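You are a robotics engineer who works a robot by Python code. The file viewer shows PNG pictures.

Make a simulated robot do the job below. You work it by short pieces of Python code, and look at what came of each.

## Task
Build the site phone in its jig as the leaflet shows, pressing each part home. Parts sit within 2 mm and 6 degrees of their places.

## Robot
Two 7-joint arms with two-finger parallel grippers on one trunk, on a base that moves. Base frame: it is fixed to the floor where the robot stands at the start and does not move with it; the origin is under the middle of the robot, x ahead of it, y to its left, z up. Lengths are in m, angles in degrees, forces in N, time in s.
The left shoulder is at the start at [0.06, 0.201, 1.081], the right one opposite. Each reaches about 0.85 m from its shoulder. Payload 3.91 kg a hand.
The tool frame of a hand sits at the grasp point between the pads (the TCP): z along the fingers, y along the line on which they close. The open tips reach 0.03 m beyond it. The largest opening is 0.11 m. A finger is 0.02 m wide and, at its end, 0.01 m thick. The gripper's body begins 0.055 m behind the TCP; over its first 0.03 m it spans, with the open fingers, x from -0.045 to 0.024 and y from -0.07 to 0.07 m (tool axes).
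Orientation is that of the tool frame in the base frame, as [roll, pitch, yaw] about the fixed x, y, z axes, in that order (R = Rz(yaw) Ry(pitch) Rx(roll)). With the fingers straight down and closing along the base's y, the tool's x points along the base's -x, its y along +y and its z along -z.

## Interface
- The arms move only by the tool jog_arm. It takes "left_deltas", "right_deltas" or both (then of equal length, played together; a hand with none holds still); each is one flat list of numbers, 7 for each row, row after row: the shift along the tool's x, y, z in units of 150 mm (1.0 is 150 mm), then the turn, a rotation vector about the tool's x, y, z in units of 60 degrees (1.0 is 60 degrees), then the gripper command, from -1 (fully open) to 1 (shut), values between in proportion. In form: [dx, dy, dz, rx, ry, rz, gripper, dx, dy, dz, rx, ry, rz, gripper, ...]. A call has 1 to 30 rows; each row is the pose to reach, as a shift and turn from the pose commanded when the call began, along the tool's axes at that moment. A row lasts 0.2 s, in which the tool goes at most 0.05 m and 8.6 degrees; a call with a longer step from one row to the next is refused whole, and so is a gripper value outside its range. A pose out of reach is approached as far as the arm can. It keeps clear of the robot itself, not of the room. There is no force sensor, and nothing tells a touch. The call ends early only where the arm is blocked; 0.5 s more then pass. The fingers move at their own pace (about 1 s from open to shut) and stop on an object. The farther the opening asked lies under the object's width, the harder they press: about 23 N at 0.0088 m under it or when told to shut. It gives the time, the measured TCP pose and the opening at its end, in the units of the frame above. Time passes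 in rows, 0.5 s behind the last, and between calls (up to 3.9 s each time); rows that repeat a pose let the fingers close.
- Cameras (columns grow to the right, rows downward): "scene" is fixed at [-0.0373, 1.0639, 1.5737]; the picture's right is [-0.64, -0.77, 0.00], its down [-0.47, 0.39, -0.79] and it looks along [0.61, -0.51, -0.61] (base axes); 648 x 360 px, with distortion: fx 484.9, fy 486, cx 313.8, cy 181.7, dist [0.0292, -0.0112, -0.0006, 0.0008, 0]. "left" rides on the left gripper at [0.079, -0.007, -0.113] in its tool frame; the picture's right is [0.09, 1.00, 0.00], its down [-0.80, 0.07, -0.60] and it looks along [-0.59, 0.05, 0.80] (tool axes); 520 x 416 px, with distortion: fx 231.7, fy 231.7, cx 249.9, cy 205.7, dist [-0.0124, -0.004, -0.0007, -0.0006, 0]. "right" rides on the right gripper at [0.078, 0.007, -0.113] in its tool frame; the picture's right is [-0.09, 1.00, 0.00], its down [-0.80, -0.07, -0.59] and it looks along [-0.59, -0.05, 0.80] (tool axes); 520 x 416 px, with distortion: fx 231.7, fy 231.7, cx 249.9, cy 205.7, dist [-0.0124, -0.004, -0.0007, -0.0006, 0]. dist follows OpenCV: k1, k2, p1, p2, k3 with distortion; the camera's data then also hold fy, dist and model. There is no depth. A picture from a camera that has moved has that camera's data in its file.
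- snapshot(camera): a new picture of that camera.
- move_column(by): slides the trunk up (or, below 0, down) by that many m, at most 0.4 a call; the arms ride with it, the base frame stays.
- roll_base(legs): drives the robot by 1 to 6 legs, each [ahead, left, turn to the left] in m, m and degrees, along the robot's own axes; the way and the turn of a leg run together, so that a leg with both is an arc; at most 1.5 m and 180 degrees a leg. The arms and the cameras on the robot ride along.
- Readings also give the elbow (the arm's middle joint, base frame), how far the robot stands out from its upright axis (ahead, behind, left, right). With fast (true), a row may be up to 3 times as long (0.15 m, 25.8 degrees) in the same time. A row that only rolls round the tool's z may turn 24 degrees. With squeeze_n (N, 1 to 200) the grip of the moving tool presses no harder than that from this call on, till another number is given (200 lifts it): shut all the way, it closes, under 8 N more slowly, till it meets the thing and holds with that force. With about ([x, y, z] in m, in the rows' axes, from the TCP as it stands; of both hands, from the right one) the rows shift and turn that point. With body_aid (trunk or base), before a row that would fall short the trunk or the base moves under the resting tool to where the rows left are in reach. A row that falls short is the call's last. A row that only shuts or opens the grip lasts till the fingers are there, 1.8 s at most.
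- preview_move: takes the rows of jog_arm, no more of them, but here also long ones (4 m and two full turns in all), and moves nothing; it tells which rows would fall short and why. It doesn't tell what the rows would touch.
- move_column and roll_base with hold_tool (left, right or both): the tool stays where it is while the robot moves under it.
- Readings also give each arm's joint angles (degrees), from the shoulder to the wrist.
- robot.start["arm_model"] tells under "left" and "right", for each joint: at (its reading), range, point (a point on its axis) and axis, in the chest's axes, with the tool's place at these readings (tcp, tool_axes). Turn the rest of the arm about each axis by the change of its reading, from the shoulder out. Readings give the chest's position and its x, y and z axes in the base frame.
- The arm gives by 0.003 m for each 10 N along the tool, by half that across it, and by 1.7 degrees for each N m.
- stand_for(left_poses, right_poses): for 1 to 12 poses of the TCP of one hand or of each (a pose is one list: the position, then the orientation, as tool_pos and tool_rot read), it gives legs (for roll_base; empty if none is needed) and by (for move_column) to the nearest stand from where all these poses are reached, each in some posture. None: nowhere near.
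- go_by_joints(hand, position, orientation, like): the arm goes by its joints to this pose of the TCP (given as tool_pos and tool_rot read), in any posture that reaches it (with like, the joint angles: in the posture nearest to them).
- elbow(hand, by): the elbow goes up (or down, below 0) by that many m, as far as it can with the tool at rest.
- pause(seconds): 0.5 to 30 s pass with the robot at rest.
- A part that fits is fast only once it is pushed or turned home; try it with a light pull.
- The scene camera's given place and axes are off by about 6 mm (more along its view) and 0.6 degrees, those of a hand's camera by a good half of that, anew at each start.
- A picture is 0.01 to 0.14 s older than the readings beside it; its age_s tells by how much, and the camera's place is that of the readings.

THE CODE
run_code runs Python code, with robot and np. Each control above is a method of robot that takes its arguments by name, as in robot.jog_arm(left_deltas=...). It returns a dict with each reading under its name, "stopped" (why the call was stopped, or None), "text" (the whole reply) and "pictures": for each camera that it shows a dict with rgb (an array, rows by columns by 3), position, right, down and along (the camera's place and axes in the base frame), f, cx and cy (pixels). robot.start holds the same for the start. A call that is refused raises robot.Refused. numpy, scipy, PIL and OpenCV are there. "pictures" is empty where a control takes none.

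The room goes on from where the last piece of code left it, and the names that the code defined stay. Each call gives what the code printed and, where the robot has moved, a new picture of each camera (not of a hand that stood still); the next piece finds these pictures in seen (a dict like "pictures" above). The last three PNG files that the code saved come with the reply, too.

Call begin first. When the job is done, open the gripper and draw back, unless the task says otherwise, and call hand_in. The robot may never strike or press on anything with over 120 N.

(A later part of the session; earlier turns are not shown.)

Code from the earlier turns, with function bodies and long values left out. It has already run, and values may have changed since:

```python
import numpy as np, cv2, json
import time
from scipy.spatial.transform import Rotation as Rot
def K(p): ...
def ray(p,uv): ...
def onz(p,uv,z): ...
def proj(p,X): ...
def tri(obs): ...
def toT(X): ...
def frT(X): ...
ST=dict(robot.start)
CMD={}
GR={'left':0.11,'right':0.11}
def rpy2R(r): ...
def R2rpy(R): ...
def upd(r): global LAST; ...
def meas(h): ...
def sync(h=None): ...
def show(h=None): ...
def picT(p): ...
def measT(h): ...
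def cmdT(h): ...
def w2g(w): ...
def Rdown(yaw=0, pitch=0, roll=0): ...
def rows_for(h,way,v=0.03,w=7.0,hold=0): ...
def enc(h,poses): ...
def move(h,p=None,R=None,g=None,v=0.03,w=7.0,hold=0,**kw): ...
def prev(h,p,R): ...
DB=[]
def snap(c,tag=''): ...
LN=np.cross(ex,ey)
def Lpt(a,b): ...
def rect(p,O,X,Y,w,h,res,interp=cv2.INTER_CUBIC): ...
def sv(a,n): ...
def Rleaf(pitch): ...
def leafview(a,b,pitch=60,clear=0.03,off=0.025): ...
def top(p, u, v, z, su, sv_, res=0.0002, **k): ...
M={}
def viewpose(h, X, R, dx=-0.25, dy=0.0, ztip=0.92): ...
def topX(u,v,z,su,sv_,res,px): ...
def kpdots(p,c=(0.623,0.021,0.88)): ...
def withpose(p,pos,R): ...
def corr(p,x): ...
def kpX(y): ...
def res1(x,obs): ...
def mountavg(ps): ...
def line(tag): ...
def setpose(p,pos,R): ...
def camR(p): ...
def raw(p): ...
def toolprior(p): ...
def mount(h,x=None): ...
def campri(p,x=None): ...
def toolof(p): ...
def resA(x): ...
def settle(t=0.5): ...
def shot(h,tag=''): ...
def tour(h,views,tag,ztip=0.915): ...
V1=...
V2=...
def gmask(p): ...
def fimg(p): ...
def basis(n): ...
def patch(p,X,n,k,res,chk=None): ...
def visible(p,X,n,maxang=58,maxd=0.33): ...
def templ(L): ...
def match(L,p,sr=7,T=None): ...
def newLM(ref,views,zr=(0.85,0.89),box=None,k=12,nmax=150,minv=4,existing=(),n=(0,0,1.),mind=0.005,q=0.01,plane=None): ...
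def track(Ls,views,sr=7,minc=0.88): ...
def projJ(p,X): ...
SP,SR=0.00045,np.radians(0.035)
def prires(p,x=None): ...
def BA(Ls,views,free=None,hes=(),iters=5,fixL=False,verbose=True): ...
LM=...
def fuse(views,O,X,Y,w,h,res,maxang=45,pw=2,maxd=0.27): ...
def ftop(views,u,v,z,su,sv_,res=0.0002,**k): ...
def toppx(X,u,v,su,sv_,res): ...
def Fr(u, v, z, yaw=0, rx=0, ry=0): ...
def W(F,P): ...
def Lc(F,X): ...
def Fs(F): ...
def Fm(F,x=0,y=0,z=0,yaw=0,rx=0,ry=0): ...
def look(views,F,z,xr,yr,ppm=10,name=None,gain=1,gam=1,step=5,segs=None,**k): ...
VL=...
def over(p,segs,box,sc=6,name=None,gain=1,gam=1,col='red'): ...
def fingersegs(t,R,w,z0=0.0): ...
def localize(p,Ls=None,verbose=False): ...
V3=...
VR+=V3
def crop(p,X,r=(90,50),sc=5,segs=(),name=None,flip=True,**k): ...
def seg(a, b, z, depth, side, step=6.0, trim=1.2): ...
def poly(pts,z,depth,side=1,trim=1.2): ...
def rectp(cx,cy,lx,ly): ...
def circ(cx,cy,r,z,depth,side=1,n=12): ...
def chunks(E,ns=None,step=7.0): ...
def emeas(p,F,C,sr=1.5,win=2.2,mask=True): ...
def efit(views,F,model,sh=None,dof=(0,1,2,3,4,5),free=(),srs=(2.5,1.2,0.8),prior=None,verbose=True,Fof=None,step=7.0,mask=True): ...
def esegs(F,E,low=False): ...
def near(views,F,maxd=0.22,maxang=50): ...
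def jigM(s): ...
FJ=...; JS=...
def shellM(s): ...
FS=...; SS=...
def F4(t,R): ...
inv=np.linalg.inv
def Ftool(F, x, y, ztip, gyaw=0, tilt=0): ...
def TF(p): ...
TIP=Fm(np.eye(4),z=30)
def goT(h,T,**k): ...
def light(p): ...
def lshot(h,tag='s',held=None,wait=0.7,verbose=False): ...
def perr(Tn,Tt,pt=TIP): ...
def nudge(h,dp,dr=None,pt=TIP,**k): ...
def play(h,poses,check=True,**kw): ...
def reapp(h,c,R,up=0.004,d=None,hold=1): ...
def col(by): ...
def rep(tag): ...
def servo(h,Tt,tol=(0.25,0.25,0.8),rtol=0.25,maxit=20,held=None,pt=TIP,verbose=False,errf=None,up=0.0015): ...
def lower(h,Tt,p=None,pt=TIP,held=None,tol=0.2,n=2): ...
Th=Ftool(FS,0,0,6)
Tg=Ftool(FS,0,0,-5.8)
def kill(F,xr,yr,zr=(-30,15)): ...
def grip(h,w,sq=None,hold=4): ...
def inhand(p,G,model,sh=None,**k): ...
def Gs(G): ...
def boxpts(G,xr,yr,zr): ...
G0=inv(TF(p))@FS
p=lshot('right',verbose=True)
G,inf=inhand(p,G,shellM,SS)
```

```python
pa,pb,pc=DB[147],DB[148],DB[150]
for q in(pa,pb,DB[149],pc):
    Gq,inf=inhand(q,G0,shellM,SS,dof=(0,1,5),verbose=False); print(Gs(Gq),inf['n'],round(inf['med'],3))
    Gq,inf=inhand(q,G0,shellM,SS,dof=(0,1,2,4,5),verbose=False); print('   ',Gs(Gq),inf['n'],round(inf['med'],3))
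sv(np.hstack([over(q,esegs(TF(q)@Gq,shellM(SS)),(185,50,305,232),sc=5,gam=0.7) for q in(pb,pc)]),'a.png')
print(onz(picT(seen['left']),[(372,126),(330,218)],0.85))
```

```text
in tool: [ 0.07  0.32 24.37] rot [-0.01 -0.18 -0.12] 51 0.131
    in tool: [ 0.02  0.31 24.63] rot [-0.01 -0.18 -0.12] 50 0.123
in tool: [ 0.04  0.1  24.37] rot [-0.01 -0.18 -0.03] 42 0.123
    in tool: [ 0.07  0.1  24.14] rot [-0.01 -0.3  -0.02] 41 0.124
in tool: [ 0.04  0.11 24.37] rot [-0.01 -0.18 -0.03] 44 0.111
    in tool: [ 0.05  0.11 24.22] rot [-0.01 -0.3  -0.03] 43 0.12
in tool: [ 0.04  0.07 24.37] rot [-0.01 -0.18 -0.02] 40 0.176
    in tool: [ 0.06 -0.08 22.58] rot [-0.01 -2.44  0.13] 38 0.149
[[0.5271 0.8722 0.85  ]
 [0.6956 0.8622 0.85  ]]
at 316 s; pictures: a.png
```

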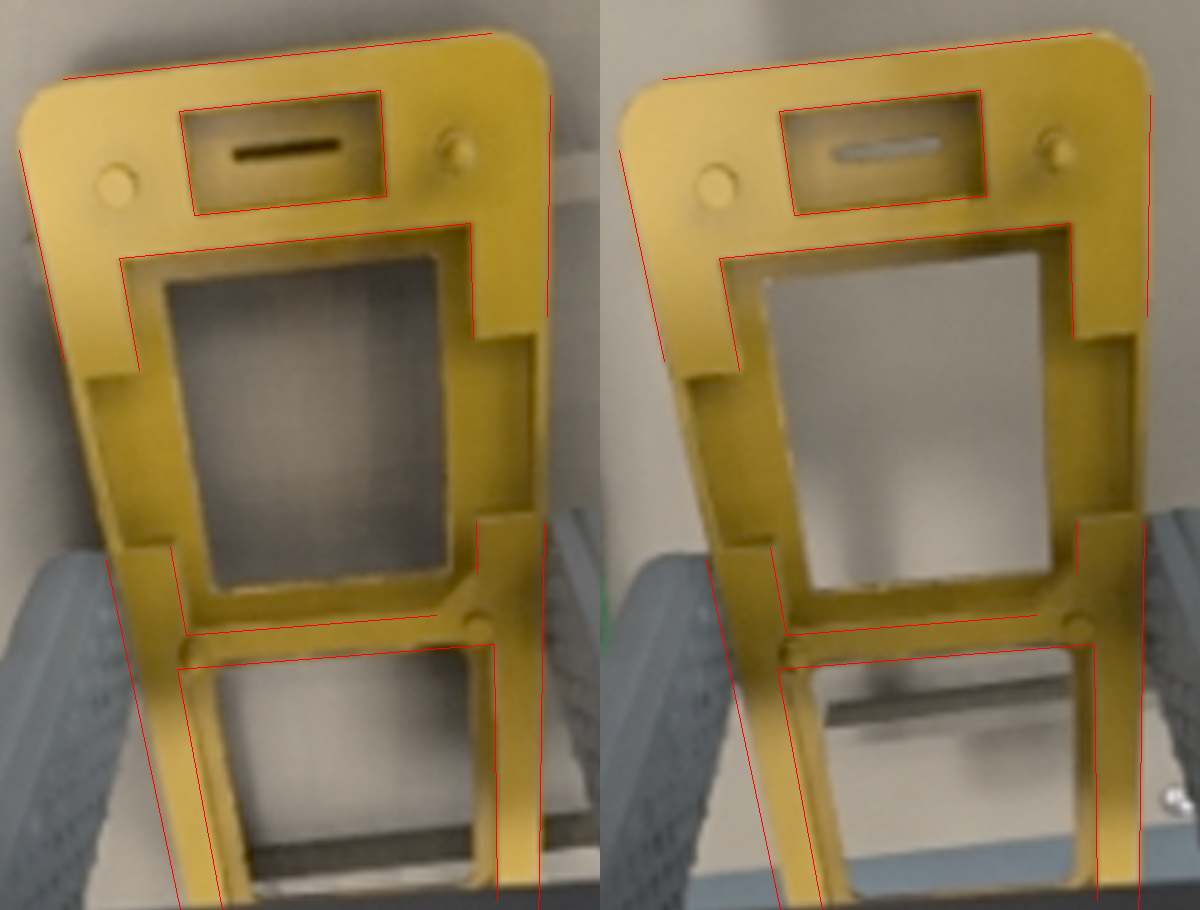

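```python
G,_=inhand(DB[149],G0,shellM,SS,dof=(0,1,5),verbose=False)
held=[boxpts(G,(-80,65),(-29,29),(-5,1))]
def part_at(F): return F@inv(G)
goT('right',part_at(Fm(FJ,z=45)),v=0.025)
p=lshot('right',held=held,verbose=True)
goT('right',part_at(Fm(FJ,z=12)),v=0.01)
p,ok=servo('right',part_at(Fm(FJ,z=12)),tol=(1,1,1),held=held,pt=G)
nudge('right',np.array([0,0,-0.005]))
p,ok=servo('right',part_at(Fm(FJ,z=7)),tol=(0.2,0.2,0.7),rtol=(0.2,0.2,0.12),held=held,pt=G,verbose=True)
Gq,inf=inhand(p,G,shellM,SS,dof=(0,1,5),verbose=False); print(Gs(Gq),inf['n'],round(inf['med'],3))
crop(p,FJ[:3,3],(120,125),sc=4,segs=esegs(TF(p)@G,shellM(SS))+[(s_,'cyan') for s_ in esegs(FJ,jigM(JS))],name='a.png',gam=0.7);
```

```text
loc 151 right n 9 med 0.11 prior [-0.57 -0.2   0.13 -0.    0.01  0.  ]
servo True its 3 n 9 med 0.07 first [-1.93  1.66  0.69  0.04  0.16  0.32] last [-0.45 -0.08  0.52  0.12 -0.08 -0.1 ]
 it 0 n 7 med 0.04 [-0.09 -0.43  0.28  0.11 -0.08 -0.1 ]
 it 1 n 7 med 0.06 [ 0.18  0.07  0.22  0.09 -0.09 -0.14]
 it 2 n 7 med 0.06 [-0.54  0.48  0.58  0.11 -0.09 -0.16]
 it 3 n 8 med 0.04 [-0.53 -0.79 -0.39 -0.01  0.31  0.39]
 it 4 n 8 med 0.04 [-0.01 -1.29 -0.5  -0.22  0.11  0.01]
 it 5 n 7 med 0.03 [ 0.61  0.51  0.57 -0.2   0.09 -0.05]
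 it 6 n 7 med 0.09 [ 0.94  0.25  0.05  0.09 -0.35  0.  ]
 it 7 n 7 med 0.03 [ 0.25  0.26 -0.6  -0.15 -0.04 -0.02]
 it 8 n 8 med 0.03 [ 0.12 -0.08  0.2  -0.17 -0.01  0.  ]
servo True its 8 n 8 med 0.03 first [-0.09 -0.43  0.28  0.11 -0.08 -0.1 ] last [ 0.12 -0.08  0.2  -0.17 -0.01  0.  ]
no edges
Traceback (most recent call last):
  File "code36", line 11, in <module>
    Gq,inf=inhand(p,G,shellM,SS,dof=(0,1,5),verbose=False); print(Gs(Gq),inf['n'],round(inf['med'],3))
                                                                         ~~~^^^^^
TypeError: 'NoneType' object is not subscriptable
at 338 s; pictures: scene, right
```

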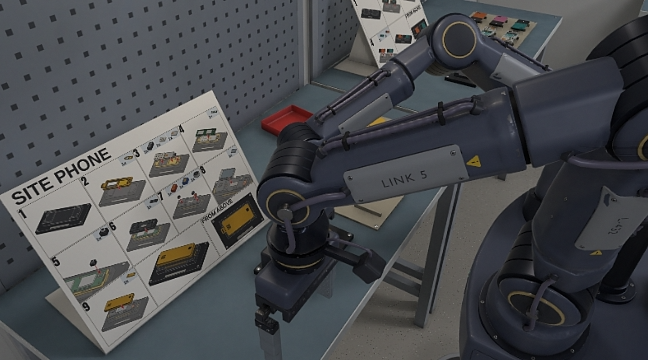

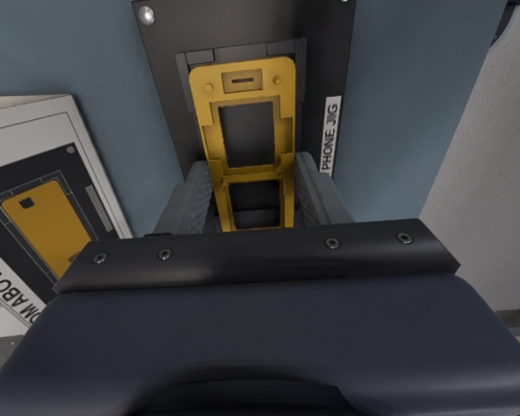

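```python
def gmask(p,held=True):
    key='mask' if held else 'mask0'
    if key in p: return p[key]
    m=np.full((416,520),255,np.uint8); h=p['cam']; a,B=mount(h); q=withpose(p,a,B); w=p['w']
    body={'right':[(45,288),(72,236),(95,233),(410,215),(440,213),(464,268),(520,320),(520,416),(0,416),(0,345)],'left':[(16,262),(50,211),(90,212),(425,236),(460,292),(520,380),(520,416),(0,416),(0,295)]}[h]
    cv2.fillPoly(m,[np.array(body,np.int32)],0)
    e=0.002 if held else -0.0008
    for sg in(-1,1):
        for pts in([[x,sg*(w/2+t),z] for x in(-0.0105-e,0.0105+e) for (t,z) in((-e,0.0305+e),(0.011+e,0.0305+e),(-e,-0.055),(0.012+e,-0.055))],
                   [[x,sg*(w/2+t),z] for x in(-0.013,0.013) for (t,z) in((0.003,0.003),(0.018,0.003),(0.003,-0.055),(0.024,-0.055))]):
            uv=proj(q,pts); cv2.fillConvexPoly(m,cv2.convexHull(uv.round().astype(np.int32)),0)
    if held:
        for pts in p.get('held',[]):
            uv=proj(q,pts); cv2.fillConvexPoly(m,cv2.convexHull(uv.round().astype(np.int32)),0)
    m[:2]=0;m[:,:2]=0;m[:,-2:]=0
    p[key]=m; return m
_em=emeas
def emeas(p,F,C,sr=1.5,win=2.2,mask=True):
    if mask=='held' or 'held' not in p: return _em(p,F,C,sr,win,bool(mask))
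    q=dict(p); q['f32']=fimg(p); q['mask']=gmask(p,False); return _em(q,F,C,sr,win,mask)
p.pop('mask',None)
Gq,inf=inhand(p,G,shellM,SS,dof=(0,1,5),verbose=False); print(Gs(Gq),inf['n'],round(inf['med'],3))
Fq,_,inf=efit([p],FJ,jigM,JS,dof=(0,1),mask='held')
crop(p,FJ[:3,3],(120,125),sc=4,segs=esegs(TF(p)@G,shellM(SS))+[(s_,'cyan') for s_ in esegs(FJ,jigM(JS))],name='a.png',gam=0.7);
```

```text
in tool: [ 0.14  0.05 24.37] rot [-0.01 -0.18 -0.  ] 49 0.192
u 682.98 v 450.04 z 24.45 yaw -0.50 rx 0.00 ry 0.00 | n 12 med 0.04 sd [0.05 0.03] {}
at 338 s; pictures: a.png
```

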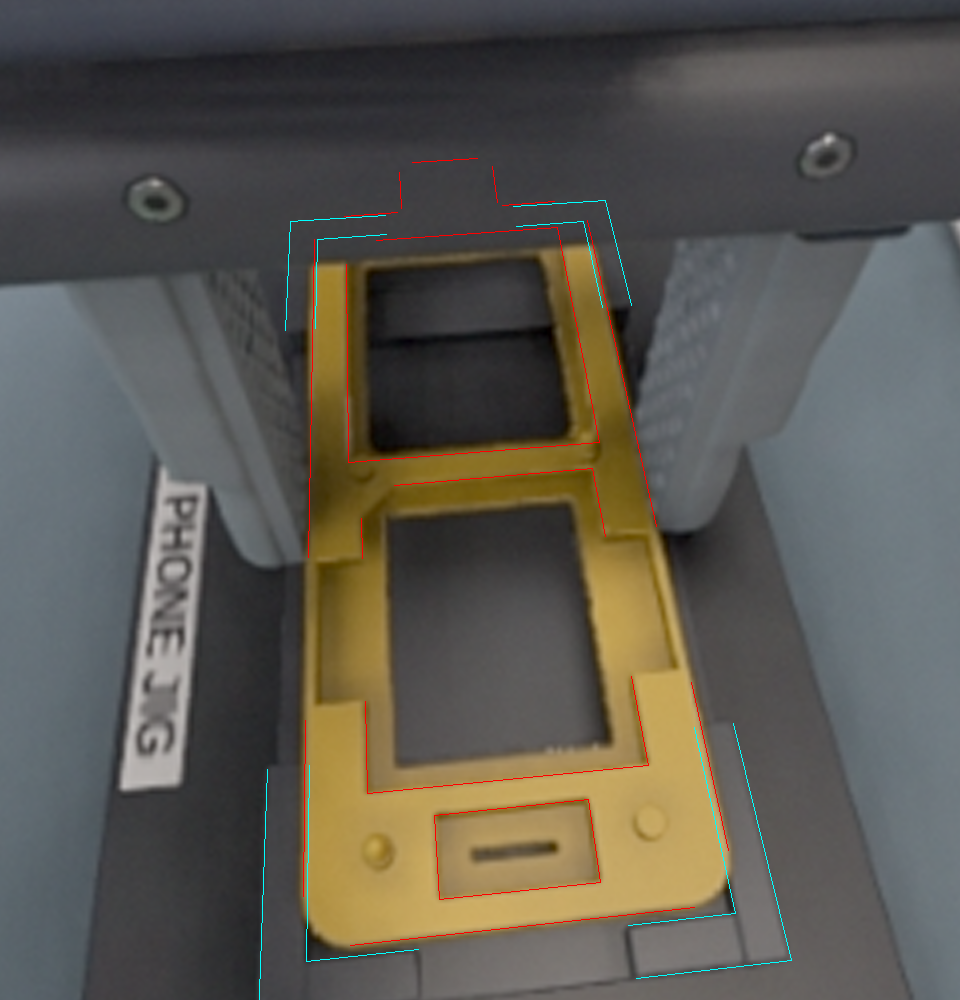

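```python
def rel(Fref,F):
    D=inv(Fref)@F; return np.r_[D[:3,3]*1000,Rot.from_matrix(D[:3,:3]).as_euler('xyz',degrees=True)]
def stepdown(steps,Fref,model=None,sh=None,held=None,dof=(0,1,5)):
    tot=0
    for s_ in steps:
        col(-s_/1000); tot+=s_; p=lshot('right',held=held); txt=''
        if model is not None:
            Gq,inf=inhand(p,G,model,sh,dof=dof,verbose=False)
            if inf: txt=' slip '+str(np.round(rel(G,Gq)[list(dof)],2))+' med %.2f n %d'%(inf['med'],inf['n'])
        print('down %.1f'%tot,np.round(rel(Fref,TF(p)@G),2),'n',p['nlm'],'w',p['w'],txt)
    return p
print(np.round(rel(FJ,TF(p)@G),2))
p=stepdown([2.5,1.5,1.2,1.2,1.2],FJ,shellM,SS,held)
crop(p,FJ[:3,3],(120,125),sc=4,segs=esegs(TF(p)@G,shellM(SS))+[(s_,'cyan') for s_ in esegs(FJ,jigM(JS))],name='a.png',gam=0.7);
```

```text
[-0.08 -0.12  6.8  -0.01  0.17 -0.  ]
down 2.5 [ 0.33  0.01  4.7   0.01 -0.04 -0.05] n 9 w 0.0557  slip [ 0.08  0.05 -0.  ] med 0.18 n 51
down 4.0 [-0.1   0.21  2.51 -0.03 -0.03 -0.1 ] n 9 w 0.0557  slip [0.08 0.06 0.01] med 0.20 n 50
down 5.2 [ 0.21  0.57  1.38 -0.12  0.   -0.16] n 9 w 0.0557  slip [ 0.08  0.06 -0.02] med 0.16 n 51
down 6.4 [-0.11  0.62  0.78 -0.1  -0.02 -0.18] n 9 w 0.0557  slip [ 0.09  0.05 -0.05] med 0.19 n 52
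down 7.6 [ 0.04 -0.    0.82 -0.1   0.08 -0.1 ] n 9 w 0.0557  slip [0.1  0.02 0.02] med 0.21 n 50
at 345 s; pictures: scene, right, left, a.png
```

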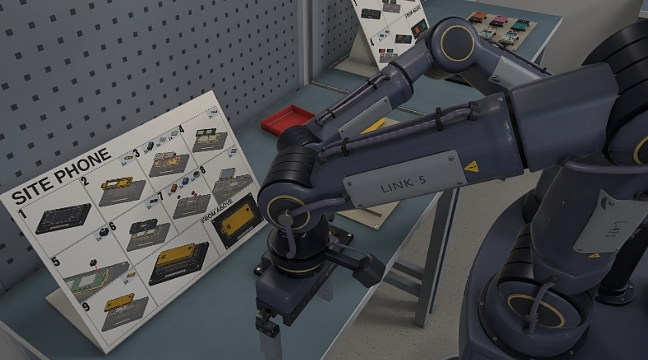

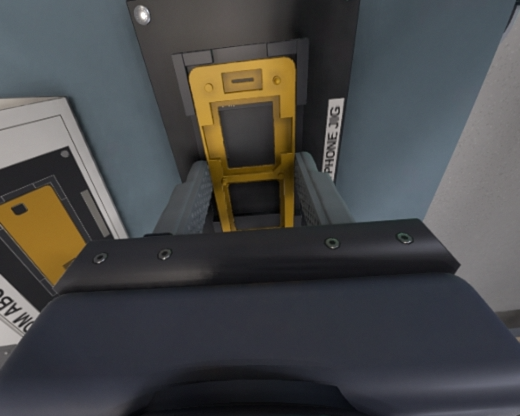

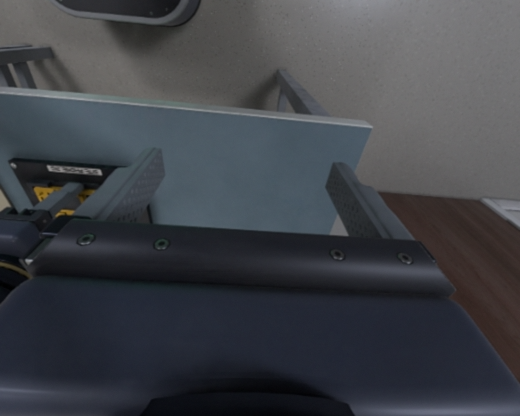

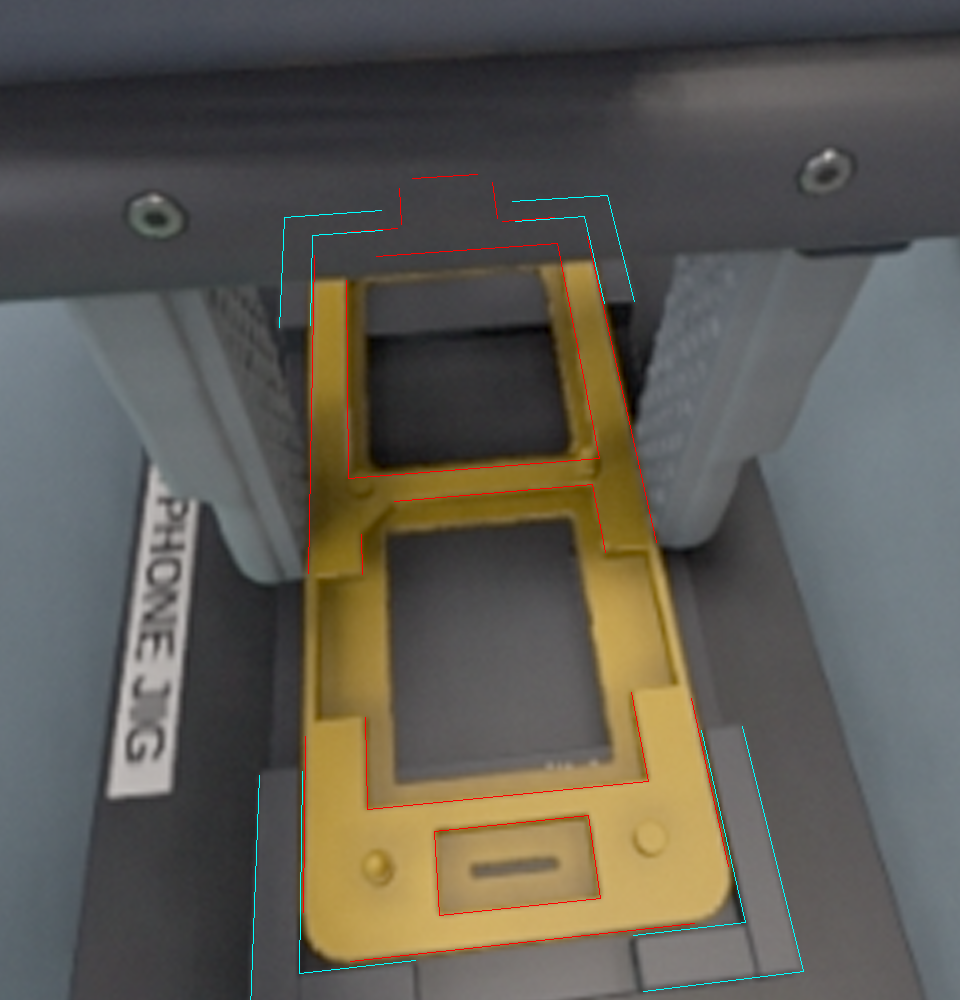

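```python
p=stepdown([2.5,-2.5,-1.6,-0.8,-0.6],FJ,shellM,SS,held,dof=(0,1,5))
```

```text
down 2.5 [-0.07  0.01  0.58 -0.11  0.08 -0.08] n 9 w 0.0557  slip [ 0.1   0.03 -0.02] med 0.21 n 51
down 0.0 [-0.16  0.15  0.54 -0.18  0.02 -0.01] n 9 w 0.0557  slip [ 0.1   0.04 -0.03] med 0.19 n 49
down -1.6 [-0.11  0.56  0.86 -0.06 -0.09 -0.07] n 9 w 0.0557  slip [ 0.1   0.05 -0.05] med 0.19 n 50
down -2.4 [-0.38  0.58  2.06 -0.02 -0.09 -0.1 ] n 9 w 0.0557  slip [ 0.1   0.06 -0.02] med 0.17 n 50
down -3.0 [-0.39  0.58  2.06 -0.01 -0.09 -0.1 ] n 9 w 0.0557  slip [ 0.1   0.07 -0.03] med 0.17 n 49
at 352 s; pictures: scene, left
```

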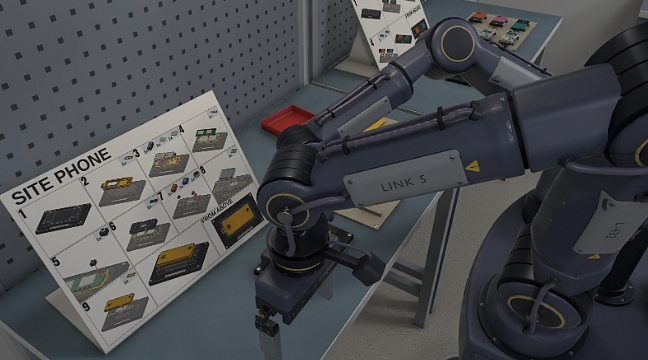

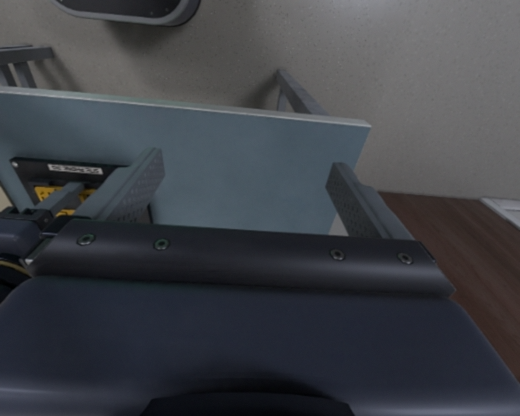

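```python
p=stepdown([2.2],FJ,shellM,SS,held)
grip('right',0.068); col(0.02)
p=lshot('right',verbose=True); pS0=p
FS1,_,inf=efit([p],Fm(FJ,z=0.8),shellM,SS,dof=(0,1,2,5)); print(np.round(rel(FJ,FS1),2))
def press(F,x,y,z,gyaw,over_,w=0.0,hover=6,tol=(0.6,0.6,1),cb=None):
    T=Ftool(F,x,y,z+hover,gyaw)
    c,R=cmdT('right'); Tup=Ftool(F,x,y,z+max(hover+8,14),gyaw); goT('right',Tup,v=0.012,g=w); 
    if abs(ST['right_grip_width']-w)>0.002: grip('right',w)
    goT('right',T,v=0.008); p,ok=servo('right',T,tol=tol,rtol=0.4,maxit=8)
    h0=Lc(F,(TF(p)@TIP)[:3,3])[2]-z; tot=0
    for o in over_:
        d=h0+o-tot; col(-d/1000); tot+=d; p=lshot('right')
        x_=Lc(F,(TF(p)@TIP)[:3,3]); print(' aim %.1f under: tip'%o,np.round(x_,2),'force ~%.0f N'%((o+x_[2]-z)/0.3),'n',p['nlm'],'tilt',np.round(rel(T,TF(p))[3:],2))
        if cb: cb(p)
    col((tot+4)/1000); return p
p=press(FS1,-3,0,0,0,[1,4,7,10])
grip('right',0.068); p=lshot('right',verbose=True)
FS2,_,inf=efit([p],FS1,shellM,SS,dof=(0,1,2,5)); print(np.round(rel(FJ,FS2),2))
```

```text
down 2.2 [ 0.16  0.29  0.49 -0.12 -0.1  -0.07] n 8 w 0.0557  slip [ 0.1   0.05 -0.06] med 0.19 n 51
loc 176 right n 9 med 0.11 prior [-0.43  0.18 -0.02  0.01  0.01 -0.  ]
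u 683.48 v 449.74 z 25.48 yaw -0.55 rx 0.00 ry 0.00 | n 74 med 0.16 sd [0.03 0.02 0.07 0.03] {}
[ 0.03  0.45  1.03  0.    0.   -0.05]
servo True its 2 n 18 med 0.05 first [-2.01  0.92  0.64  0.23  0.08  0.04] last [-0.51  0.42 -0.73  0.24  0.09  0.03]
 aim 1.0 under: tip [-2.58 -0.24 -0.59] force ~1 N n 18 tilt [0.1  0.21 0.07]
 aim 4.0 under: tip [-2.65  0.08 -0.75] force ~11 N n 18 tilt [0.11 0.2  0.08]
 aim 7.0 under: tip [-2.76  0.1  -0.79] force ~21 N n 18 tilt [0.09 0.29 0.08]
 aim 10.0 under: tip [-2.85  0.13 -0.78] force ~31 N n 18 tilt [0.1  0.1  0.01]
loc 184 right n 8 med 0.09 prior [ 0.1   0.87  0.06  0.02 -0.   -0.02]
u 683.60 v 449.76 z 25.72 yaw -0.66 rx 0.00 ry 0.00 | n 70 med 0.14 sd [0.03 0.02 0.07 0.03] {}
[ 0.01  0.57  1.27  0.    0.   -0.16]
at 375 s; pictures: scene, right, left
```

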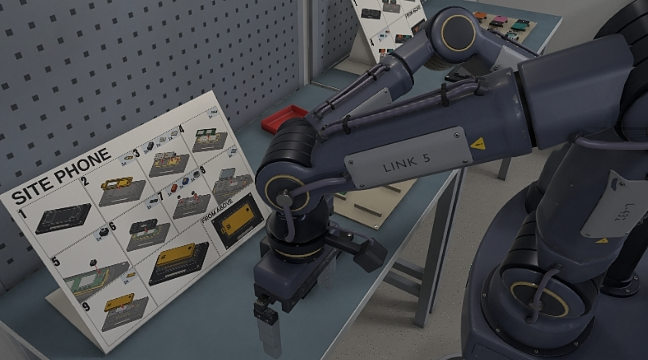

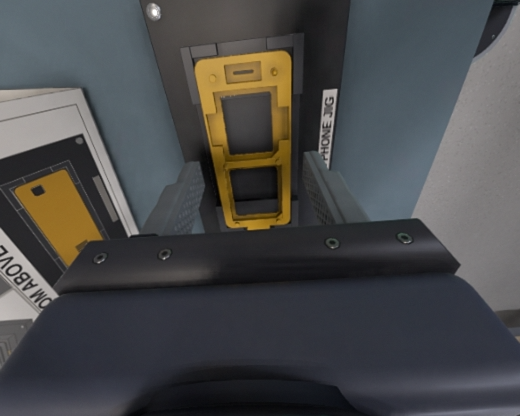

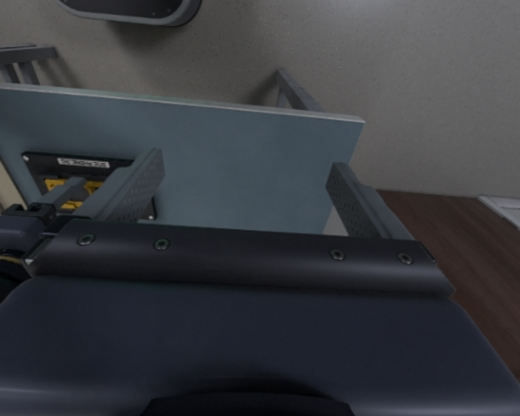

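```python
Fs_=Fm(FJ,0.0,0.5,0.85,yaw=-0.1)
Th=Ftool(Fs_,0,0,4); goT('right',Th,v=0.008); p,ok=servo('right',Th,tol=(0.25,0.6,1))
p=lower('right',Ftool(Fs_,0,0,-5.3),p)
print(grip('right',0.0,15)); p=lshot('right'); 
Fq,_,inf=efit([p],Fs_,shellM,SS,dof=(0,1,5)); G=inv(TF(p))@Fq; print(np.round(rel(FJ,Fq),2),Gs(G))
p=stepdown([-1.3,1.6],FJ,shellM,SS,None)
grip('right',0.068); col(0.012)
```

```text
servo False its 20 n 8 med 0.07 first [-3.13  1.07 -0.99  0.26  0.1  -0.07] last [-0.62  1.46  1.24  0.01 -0.11 -0.  ]
lowered: err [-0.55  1.06  0.47] [ 0.   -0.17 -0.02] n 8
0.0558
u 683.60 v 450.09 z 25.30 yaw -0.64 rx 0.00 ry 0.00 | n 47 med 0.20 sd [0.02 0.03 0.04] {}
[-0.32  0.57  0.85  0.    0.   -0.14] in tool: [-1.6   0.11 24.29] rot [ 0.09 -0.02  0.05]
down -1.3 [-0.14  0.55  1.82 -0.09  0.04 -0.14] n 10 w 0.0558  slip [ 0.01 -0.    0.02] med 0.20 n 47
down 0.3 [-0.3   0.52  0.4  -0.07  0.02 -0.17] n 10 w 0.0558  slip [ 0.01  0.   -0.02] med 0.24 n 47
at 416 s; pictures: scene, right
```

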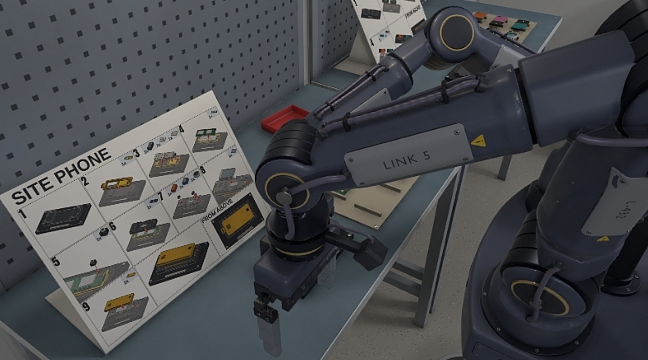

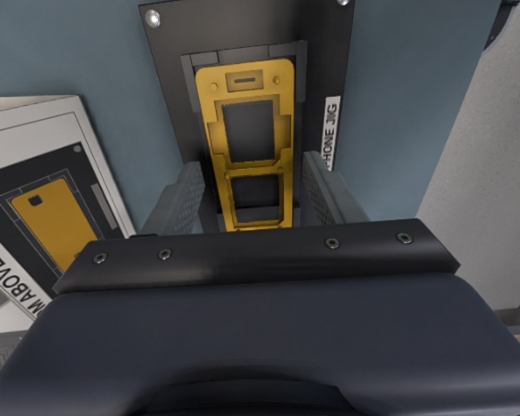

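```python
nudge('right',np.array([0,0,0.04]),v=0.015); grip('right',0.11)
for L in LM:
    x=Lc(FJ,L['X'])
    if abs(x[0])<82 and abs(x[1])<40: L['live']=False
def survey(X,views,ztip=0.905,tag='sv'):
    out=[]
    for (y,pi,ro,dx,dy) in views:
        R=Rdown(y,pi,ro); q=viewpose('right',np.array(X),R,dx,dy,ztip)
        try: move('right',q,R,v=0.025)
        except RuntimeError as e: print('skip',y,pi,str(e)[:120]); continue
        out.append(lshot('right',tag))
    print('survey',[(p['nlm'],round(float(p['med']),2)) for p in out],ST['right_joint angles']); return out
JC=(0.683,0.45,0.876)
S2=survey(JC,[(90,10,0,-0.25,0),(45,18,0,-0.25,0),(0,22,0,-0.2,0),(0,0,0,-0.15,0),(-45,8,0,-0.25,0),(-85,8,0,-0.25,0)])
t0=time.time()
VJ=V2+S2+[DB[i] for i in(151,164,184)]+[p for p in VL[:7]]
_vis=visible
def visible(p,X,n,maxang=58,maxd=0.36):
    d=p['position']-X; D=np.linalg.norm(d)
    if abs(n[2])<0.9: maxang=max(maxang,62); maxd=0.4
    return D<maxd and d@n/D>np.cos(np.radians(maxang)) and -(d@p['along'])/D>0.5
LN_=[]
for ref in (S2[0],S2[2],S2[5]):
    LN_+=newLM(ref,VJ,k=16,nmax=120,n=LN,plane=Lpt(0.3,0.25),existing=LN_,mind=0.01,box=(0.78,0.92,0.38,0.7),minv=3); print(len(LN_),time.time()-t0)
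track(LN_,VJ,sr=7,minc=0.88); print([len(L['obs']) for L in LN_])
```

```text
survey [(17, 0.06), (11, 0.03), (1, 0.03), (2, 0.22), (11, 0.02), (17, 0.07)] [-51.2, 71.6, -19.5, 62.2, -2.7, 66.0, 127.8]
16 5.5725998878479
18 8.389005661010742
22 13.221669673919678
[4, 3, 16, 5, 9, 13, 3, 19, 7, 11, 5, 10, 1, 1, 1, 3, 6, 1, 4, 5, 18, 1]
at 432 s; pictures: scene, right
```

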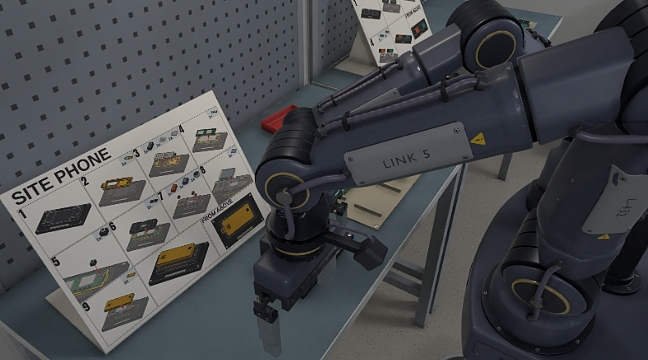

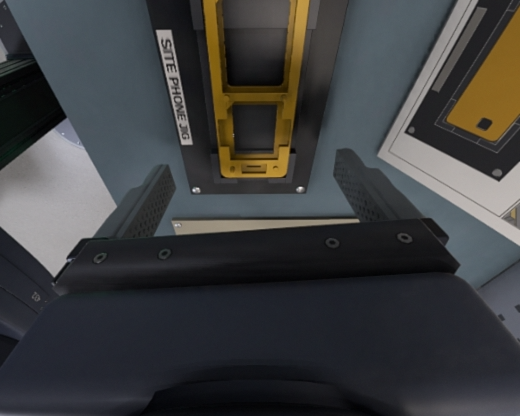

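```python
LN_=[L for L in LN_ if len(L['obs'])>=5]
BA(LN_,VJ,free=[],iters=5)
LN_=[L for L in LN_ if np.median([L['err'][i] for i in L['obs']])<0.2]; print(len(LN_)); LM+=LN_
def plateM(s): return poly(rectp(s['cx'],s['cy'],s['L'],s['Wd']),s['z'],12.0,1,trim=2)
good=[p for p in V2+VL[:10]+V1[6:]]
_,PS,inf=efit(good,FJ,plateM,dict(cx=0,cy=-4,L=187,Wd=113,z=-12.2),dof=(5,),free=('cx','cy','L','Wd','z'),srs=(4,2,1),step=14)
print(np.round([np.median(inf['e'][inf['eid']==k]) for k in range(4)],2))
_,LS,inf=efit(good,FJ,lambda s:poly(rectp(s['cx'],s['cy'],s['L'],s['Wd']),s['z'],0,1),dict(cx=0,cy=-55,L=77,Wd=9,z=-12.1),dof=(5,),free=('cx','cy','L','Wd','z'),srs=(3,1.5,1))
crop(V2[3],FJ[:3,3],(150,85),sc=4,segs=esegs(FJ,plateM(PS),True),name='a.png',gam=0.7);
```

```text
n 12 obs 124 median px 0.173 prior pos mm [0. 0. 0.] rot deg [0. 0. 0.]
9
u 683.03 v 449.77 z 24.45 yaw -0.44 rx 0.00 ry 0.00 | n 553 med 0.16 sd [0.01] {'cx': '0.04+-0.01', 'cy': '-3.04+-0.01', 'L': '189.30+-0.03', 'Wd': '113.35+-0.02', 'z': '-12.48+-0.02'}
[-0.03  0.01  0.01  0.  ]
u 683.03 v 449.77 z 24.45 yaw -0.49 rx 0.00 ry 0.00 | n 447 med 0.11 sd [0.01] {'cx': '-0.02+-0.02', 'cy': '-55.02+-0.00', 'L': '77.44+-0.02', 'Wd': '9.43+-0.01', 'z': '-12.07+-0.02'}
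at 432 s; pictures: a.png
```

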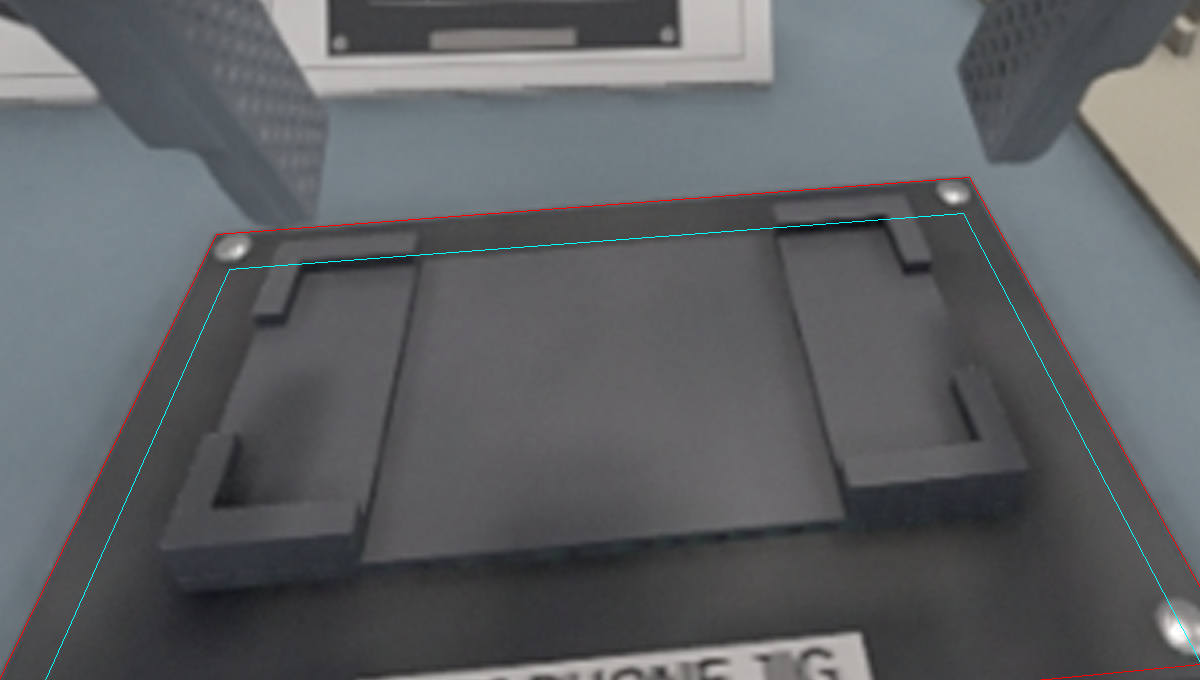

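```python
STATIC={}
def addstatic(n,F,E,step=10): STATIC[n]=(F,chunks(E,step=step))
addstatic('plate',FJ,plateM(PS),14); addstatic('label',FJ,poly(rectp(LS['cx'],LS['cy'],LS['L'],LS['Wd']),LS['z'],0,1))
def localize(p,Ls=None,verbose=False,skip=()):
    Ls=[L for L in (LM if Ls is None else Ls) if L.get('live',True)]
    for rnd,(sr,esr) in enumerate(((7,2.5),(3,1.0))):
        mm=[(L['X'],match(L,p,sr)) for L in Ls]; mm=[(X,m) for X,m in mm if m is not None and m[1]>0.86]
        XL=np.array([a for a,m in mm]).reshape(-1,3); UL=np.array([m[0] for a,m in mm]).reshape(-1,2); SL=np.array([m[2] for a,m in mm])
        XE=[];NE=[];VE=[];SE=[]
        for n,(F,C) in STATIC.items():
            if n in skip or np.linalg.norm(F[:3,3]-p['position'])>0.42: continue
            for i,nn,val,sg,dd in emeas(p,F,C,esr,mask='held'):
                XE.append(W(F,(C[0][i]+C[1][i])/2));NE.append(nn);VE.append(val);SE.append(np.hypot(sg,0.12))
        XE=np.array(XE).reshape(-1,3);NE=np.array(NE).reshape(-1,2);VE=np.array(VE);SE=np.array(SE)
        for it in range(6):
            H=np.diag([1/SP**2]*3+[1/SR**2]*3); b=-prires(p)/np.array([SP]*3+[SR]*3); c=2 if (it>1 or rnd) else 10; es=[]
            if len(XL):
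                uv,_,JC=projJ(p,XL); r=uv-UL; e=np.linalg.norm(r,axis=1); w=1/SL**2/(1+(e/SL/c)**2); es+=list(e)
                H+=np.einsum('n,nia,nib->ab',w,JC,JC); b-=np.einsum('n,nia,ni->a',w,JC,r)
            if len(XE):
                uv,_,JC=projJ(p,XE); r=(uv*NE).sum(1)-VE; J=np.einsum('ni,nia->na',NE,JC); w=1/SE**2/(1+(r/SE/c)**2); es+=list(abs(r))
                H+=np.einsum('n,na,nb->ab',w,J,J); b-=np.einsum('n,na,n->a',w,J,r)
            x=np.linalg.solve(H,b); setpose(p,p['position']+x[:3],Rot.from_rotvec(x[3:]).as_matrix()@camR(p))
    p['nlm']=(len(XL),len(XE)); p['med']=np.median(es) if es else -1
    if verbose: print('loc',p['id'],p['cam'],'n',p['nlm'],'med',round(p['med'],2),'prior',np.round(prires(p)*np.r_[[SP*1000]*3,[np.degrees(SR)]*3],2))
    return p
for p in S2:
    o=p['position'].copy(); localize(p,verbose=True); print('   moved',np.round((p['position']-o)*1000,2))
FSJ,_,inf=efit(S2,Fm(FJ,-0.3,0.5,0.8),shellM,SS); print(np.round(rel(FJ,FSJ),2))
FK=Fr(628.6,20,21.8,-0.5); FD=Fr(632,109,21.7,-2); FE=Fr(759,68,10,-52)
a=look(VR,FK,0,(-28,28),(-30,30),ppm=10,maxang=35); b=look(VR,FD,0,(-30,30),(-30,30),ppm=10,maxang=35); c=look(VR,FE,0,(-15,15),(-15,15),ppm=20,maxang=40)
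sv(np.hstack([a,b,c]),'a.png')
```

```text
loc 211 right n (25, 40) med 0.09 prior [-0.63 -0.75  0.47 -0.   -0.01 -0.  ]
   moved [-0.11  0.   -0.1 ]
loc 212 right n (13, 32) med 0.12 prior [ 0.01 -0.9   0.53 -0.01 -0.02  0.  ]
   moved [ 0.01 -0.02  0.01]
loc 213 right n (5, 25) med 0.09 prior [ 0.41 -0.14 -0.26  0.01  0.   -0.01]
   moved [ 0.45 -0.15 -0.22]
loc 214 right n (3, 22) med 0.13 prior [ 0.66 -0.48 -0.24 -0.03 -0.01 -0.  ]
   moved [ 0.25 -0.1  -0.75]
loc 215 right n (14, 37) med 0.08 prior [-0.38 -0.43 -0.26  0.    0.01  0.01]
   moved [-0.01 -0.07 -0.19]
loc 216 right n (24, 42) med 0.12 prior [-0.45  0.45  1.01 -0.03 -0.01  0.02]
   moved [-0.06  0.11  0.04]
u 683.51 v 450.26 z 25.21 yaw -0.52 rx 0.04 ry 0.02 | n 436 med 0.14 sd [0.01 0.01 0.01 0.04 0.02 0.01] {}
[-0.49  0.47  0.75  0.04  0.02 -0.02]
at 432 s; pictures: a.png
```

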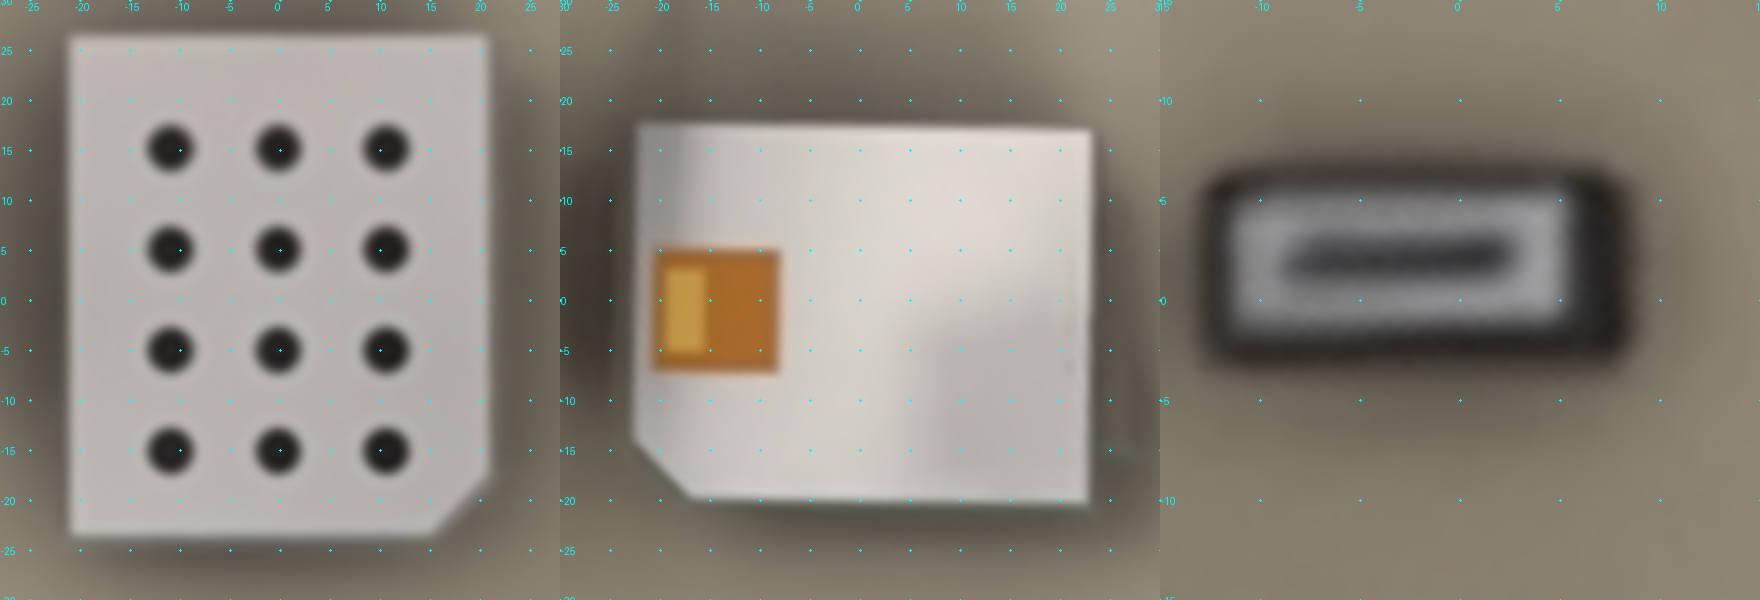

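```python
def chamf(lx,ly,c): return [(-lx/2+c,-ly/2),(lx/2,-ly/2),(lx/2,ly/2),(-lx/2,ly/2),(-lx/2,-ly/2+c)]
def keyM(s):
    E=poly(chamf(s['L'],s['Wd'],s['c']),0,s['T'],1)
    if s.get('dots',1):
        for i in range(4):
            for j in range(3): E+=circ(s['ox']+(i-1.5)*s['px'],(j-1)*s['py'],s['r'],s['dz'],0,1,n=4)
    return E
def dispM(s): return poly(chamf(s['L'],s['Wd'],s['c']),0,s['T'],1)+poly(rectp(s['fx'],0,s['fl'],s['fw']),s['dz'],0,1)
def boxM(s): return poly(rectp(0,0,s['L'],s['Wd']),0,s['T'],1,trim=1.0)
def thick(views,F,E,T0):
    out=[]
    for p in views:
        C=chunks([(a,b,z-T0,0,n,tr) for (a,b,z,d,n,tr) in E if d>0]); Ct=chunks([(a,b,z,0,n,tr) for (a,b,z,d,n,tr) in E if d>0]); cam=Lc(F,p['position'])
        for i,nn,val,sg,dd in emeas(p,F,C,1.5,win=1.6):
            m=(C[0][i]+C[1][i])/2
            if (cam-m)@C[3][i]<=0: continue
            k=(proj(p,W(F,m-[0,0,1]))-proj(p,W(F,m)))@nn
            if k*T0>3.2: out.append(T0+(val-proj(p,W(F,m))@nn)/k)
    return np.round(np.percentile(out,[25,50,75]),2) if out else None,len(out)
VA=VR+VL
FK=Fm(Fr(628.6,20,21.8,-0.5),0,1.5,yaw=90)
FK,KS,inf=efit(near(VA,FK),FK,keyM,dict(L=50,Wd=42,c=6,T=4.5,ox=-1.5,px=10.07,py=10.78,r=2.4,dz=0.3),free=('L','Wd','c','ox','r','dz'),srs=(2,1))
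print(thick(near(VA,FK,0.25,70),FK,keyM(KS),4.5))
FD,DS,inf=efit(near(VA,FD),Fm(FD,0,-1,yaw=-0.8),dispM,dict(L=46,Wd=38,c=6,T=5,fx=-14.3,fl=12.5,fw=12.5,dz=0.4),free=('L','Wd','c','fx','fl','fw','dz'),srs=(2,1))
print(thick(near(VA,FD,0.25,70),FD,dispM(DS),5))
def earM(s): return poly(rectp(0,0,s['L'],s['Wd']),0,s['T'],1,trim=1.0)
FE=Fm(Fr(759,68,10,-52),-2.7,2,yaw=91)
FE,ES,inf=efit(near(VA,FE,0.25,60),FE,earM,dict(L=9,Wd=20,T=5.5),dof=(0,1,2,5),free=('L','Wd'),srs=(2,1))
print(thick(near(VA,FE,0.25,70),FE,earM(ES),5.5))
sv(np.vstack([np.hstack([crop(V3[1],FK[:3,3],(50,35),sc=8,segs=esegs(FK,keyM(KS),True)),crop(V3[1],FD[:3,3],(50,35),sc=8,segs=esegs(FD,dispM(DS),True))]),np.hstack([crop(q,FE[:3,3],(25,20),sc=16,segs=esegs(FE,earM(ES),True),gam=0.7) for q in(V3[10],M['e'])])]),'a.png')
```

```text
u 630.18 v 20.16 z 21.66 yaw 89.53 rx 0.08 ry -0.12 | n 1232 med 0.07 sd [0.01 0.   0.01 0.03 0.03 0.01] {'L': '49.91+-0.02', 'Wd': '41.87+-0.01', 'c': '5.95+-0.03', 'ox': '-1.58+-0.01', 'r': '2.20+-0.00', 'dz': '0.44+-0.02'}
(array([4.89, 4.95, 5.09]), 48)
u 630.65 v 108.86 z 21.53 yaw -2.98 rx -0.18 ry -0.22 | n 204 med 0.11 sd [0.01 0.01 0.03 0.1  0.07 0.04] {'L': '45.64+-0.03', 'Wd': '37.59+-0.03', 'c': '6.01+-0.05', 'fx': '-14.56+-0.05', 'fl': '12.47+-0.10', 'fw': '12.25+-0.05', 'dz': '0.53+-0.07'}
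(array([4.73, 5.02, 5.14]), 57)
u 762.22 v 67.81 z 10.60 yaw 38.53 rx 0.00 ry 0.00 | n 27 med 0.17 sd [0.04 0.11 0.09 0.29] {'L': '6.84+-0.07', 'Wd': '18.13+-0.22'}
(array([5.31, 5.5 , 5.63]), 4)
at 432 s; pictures: a.png
```

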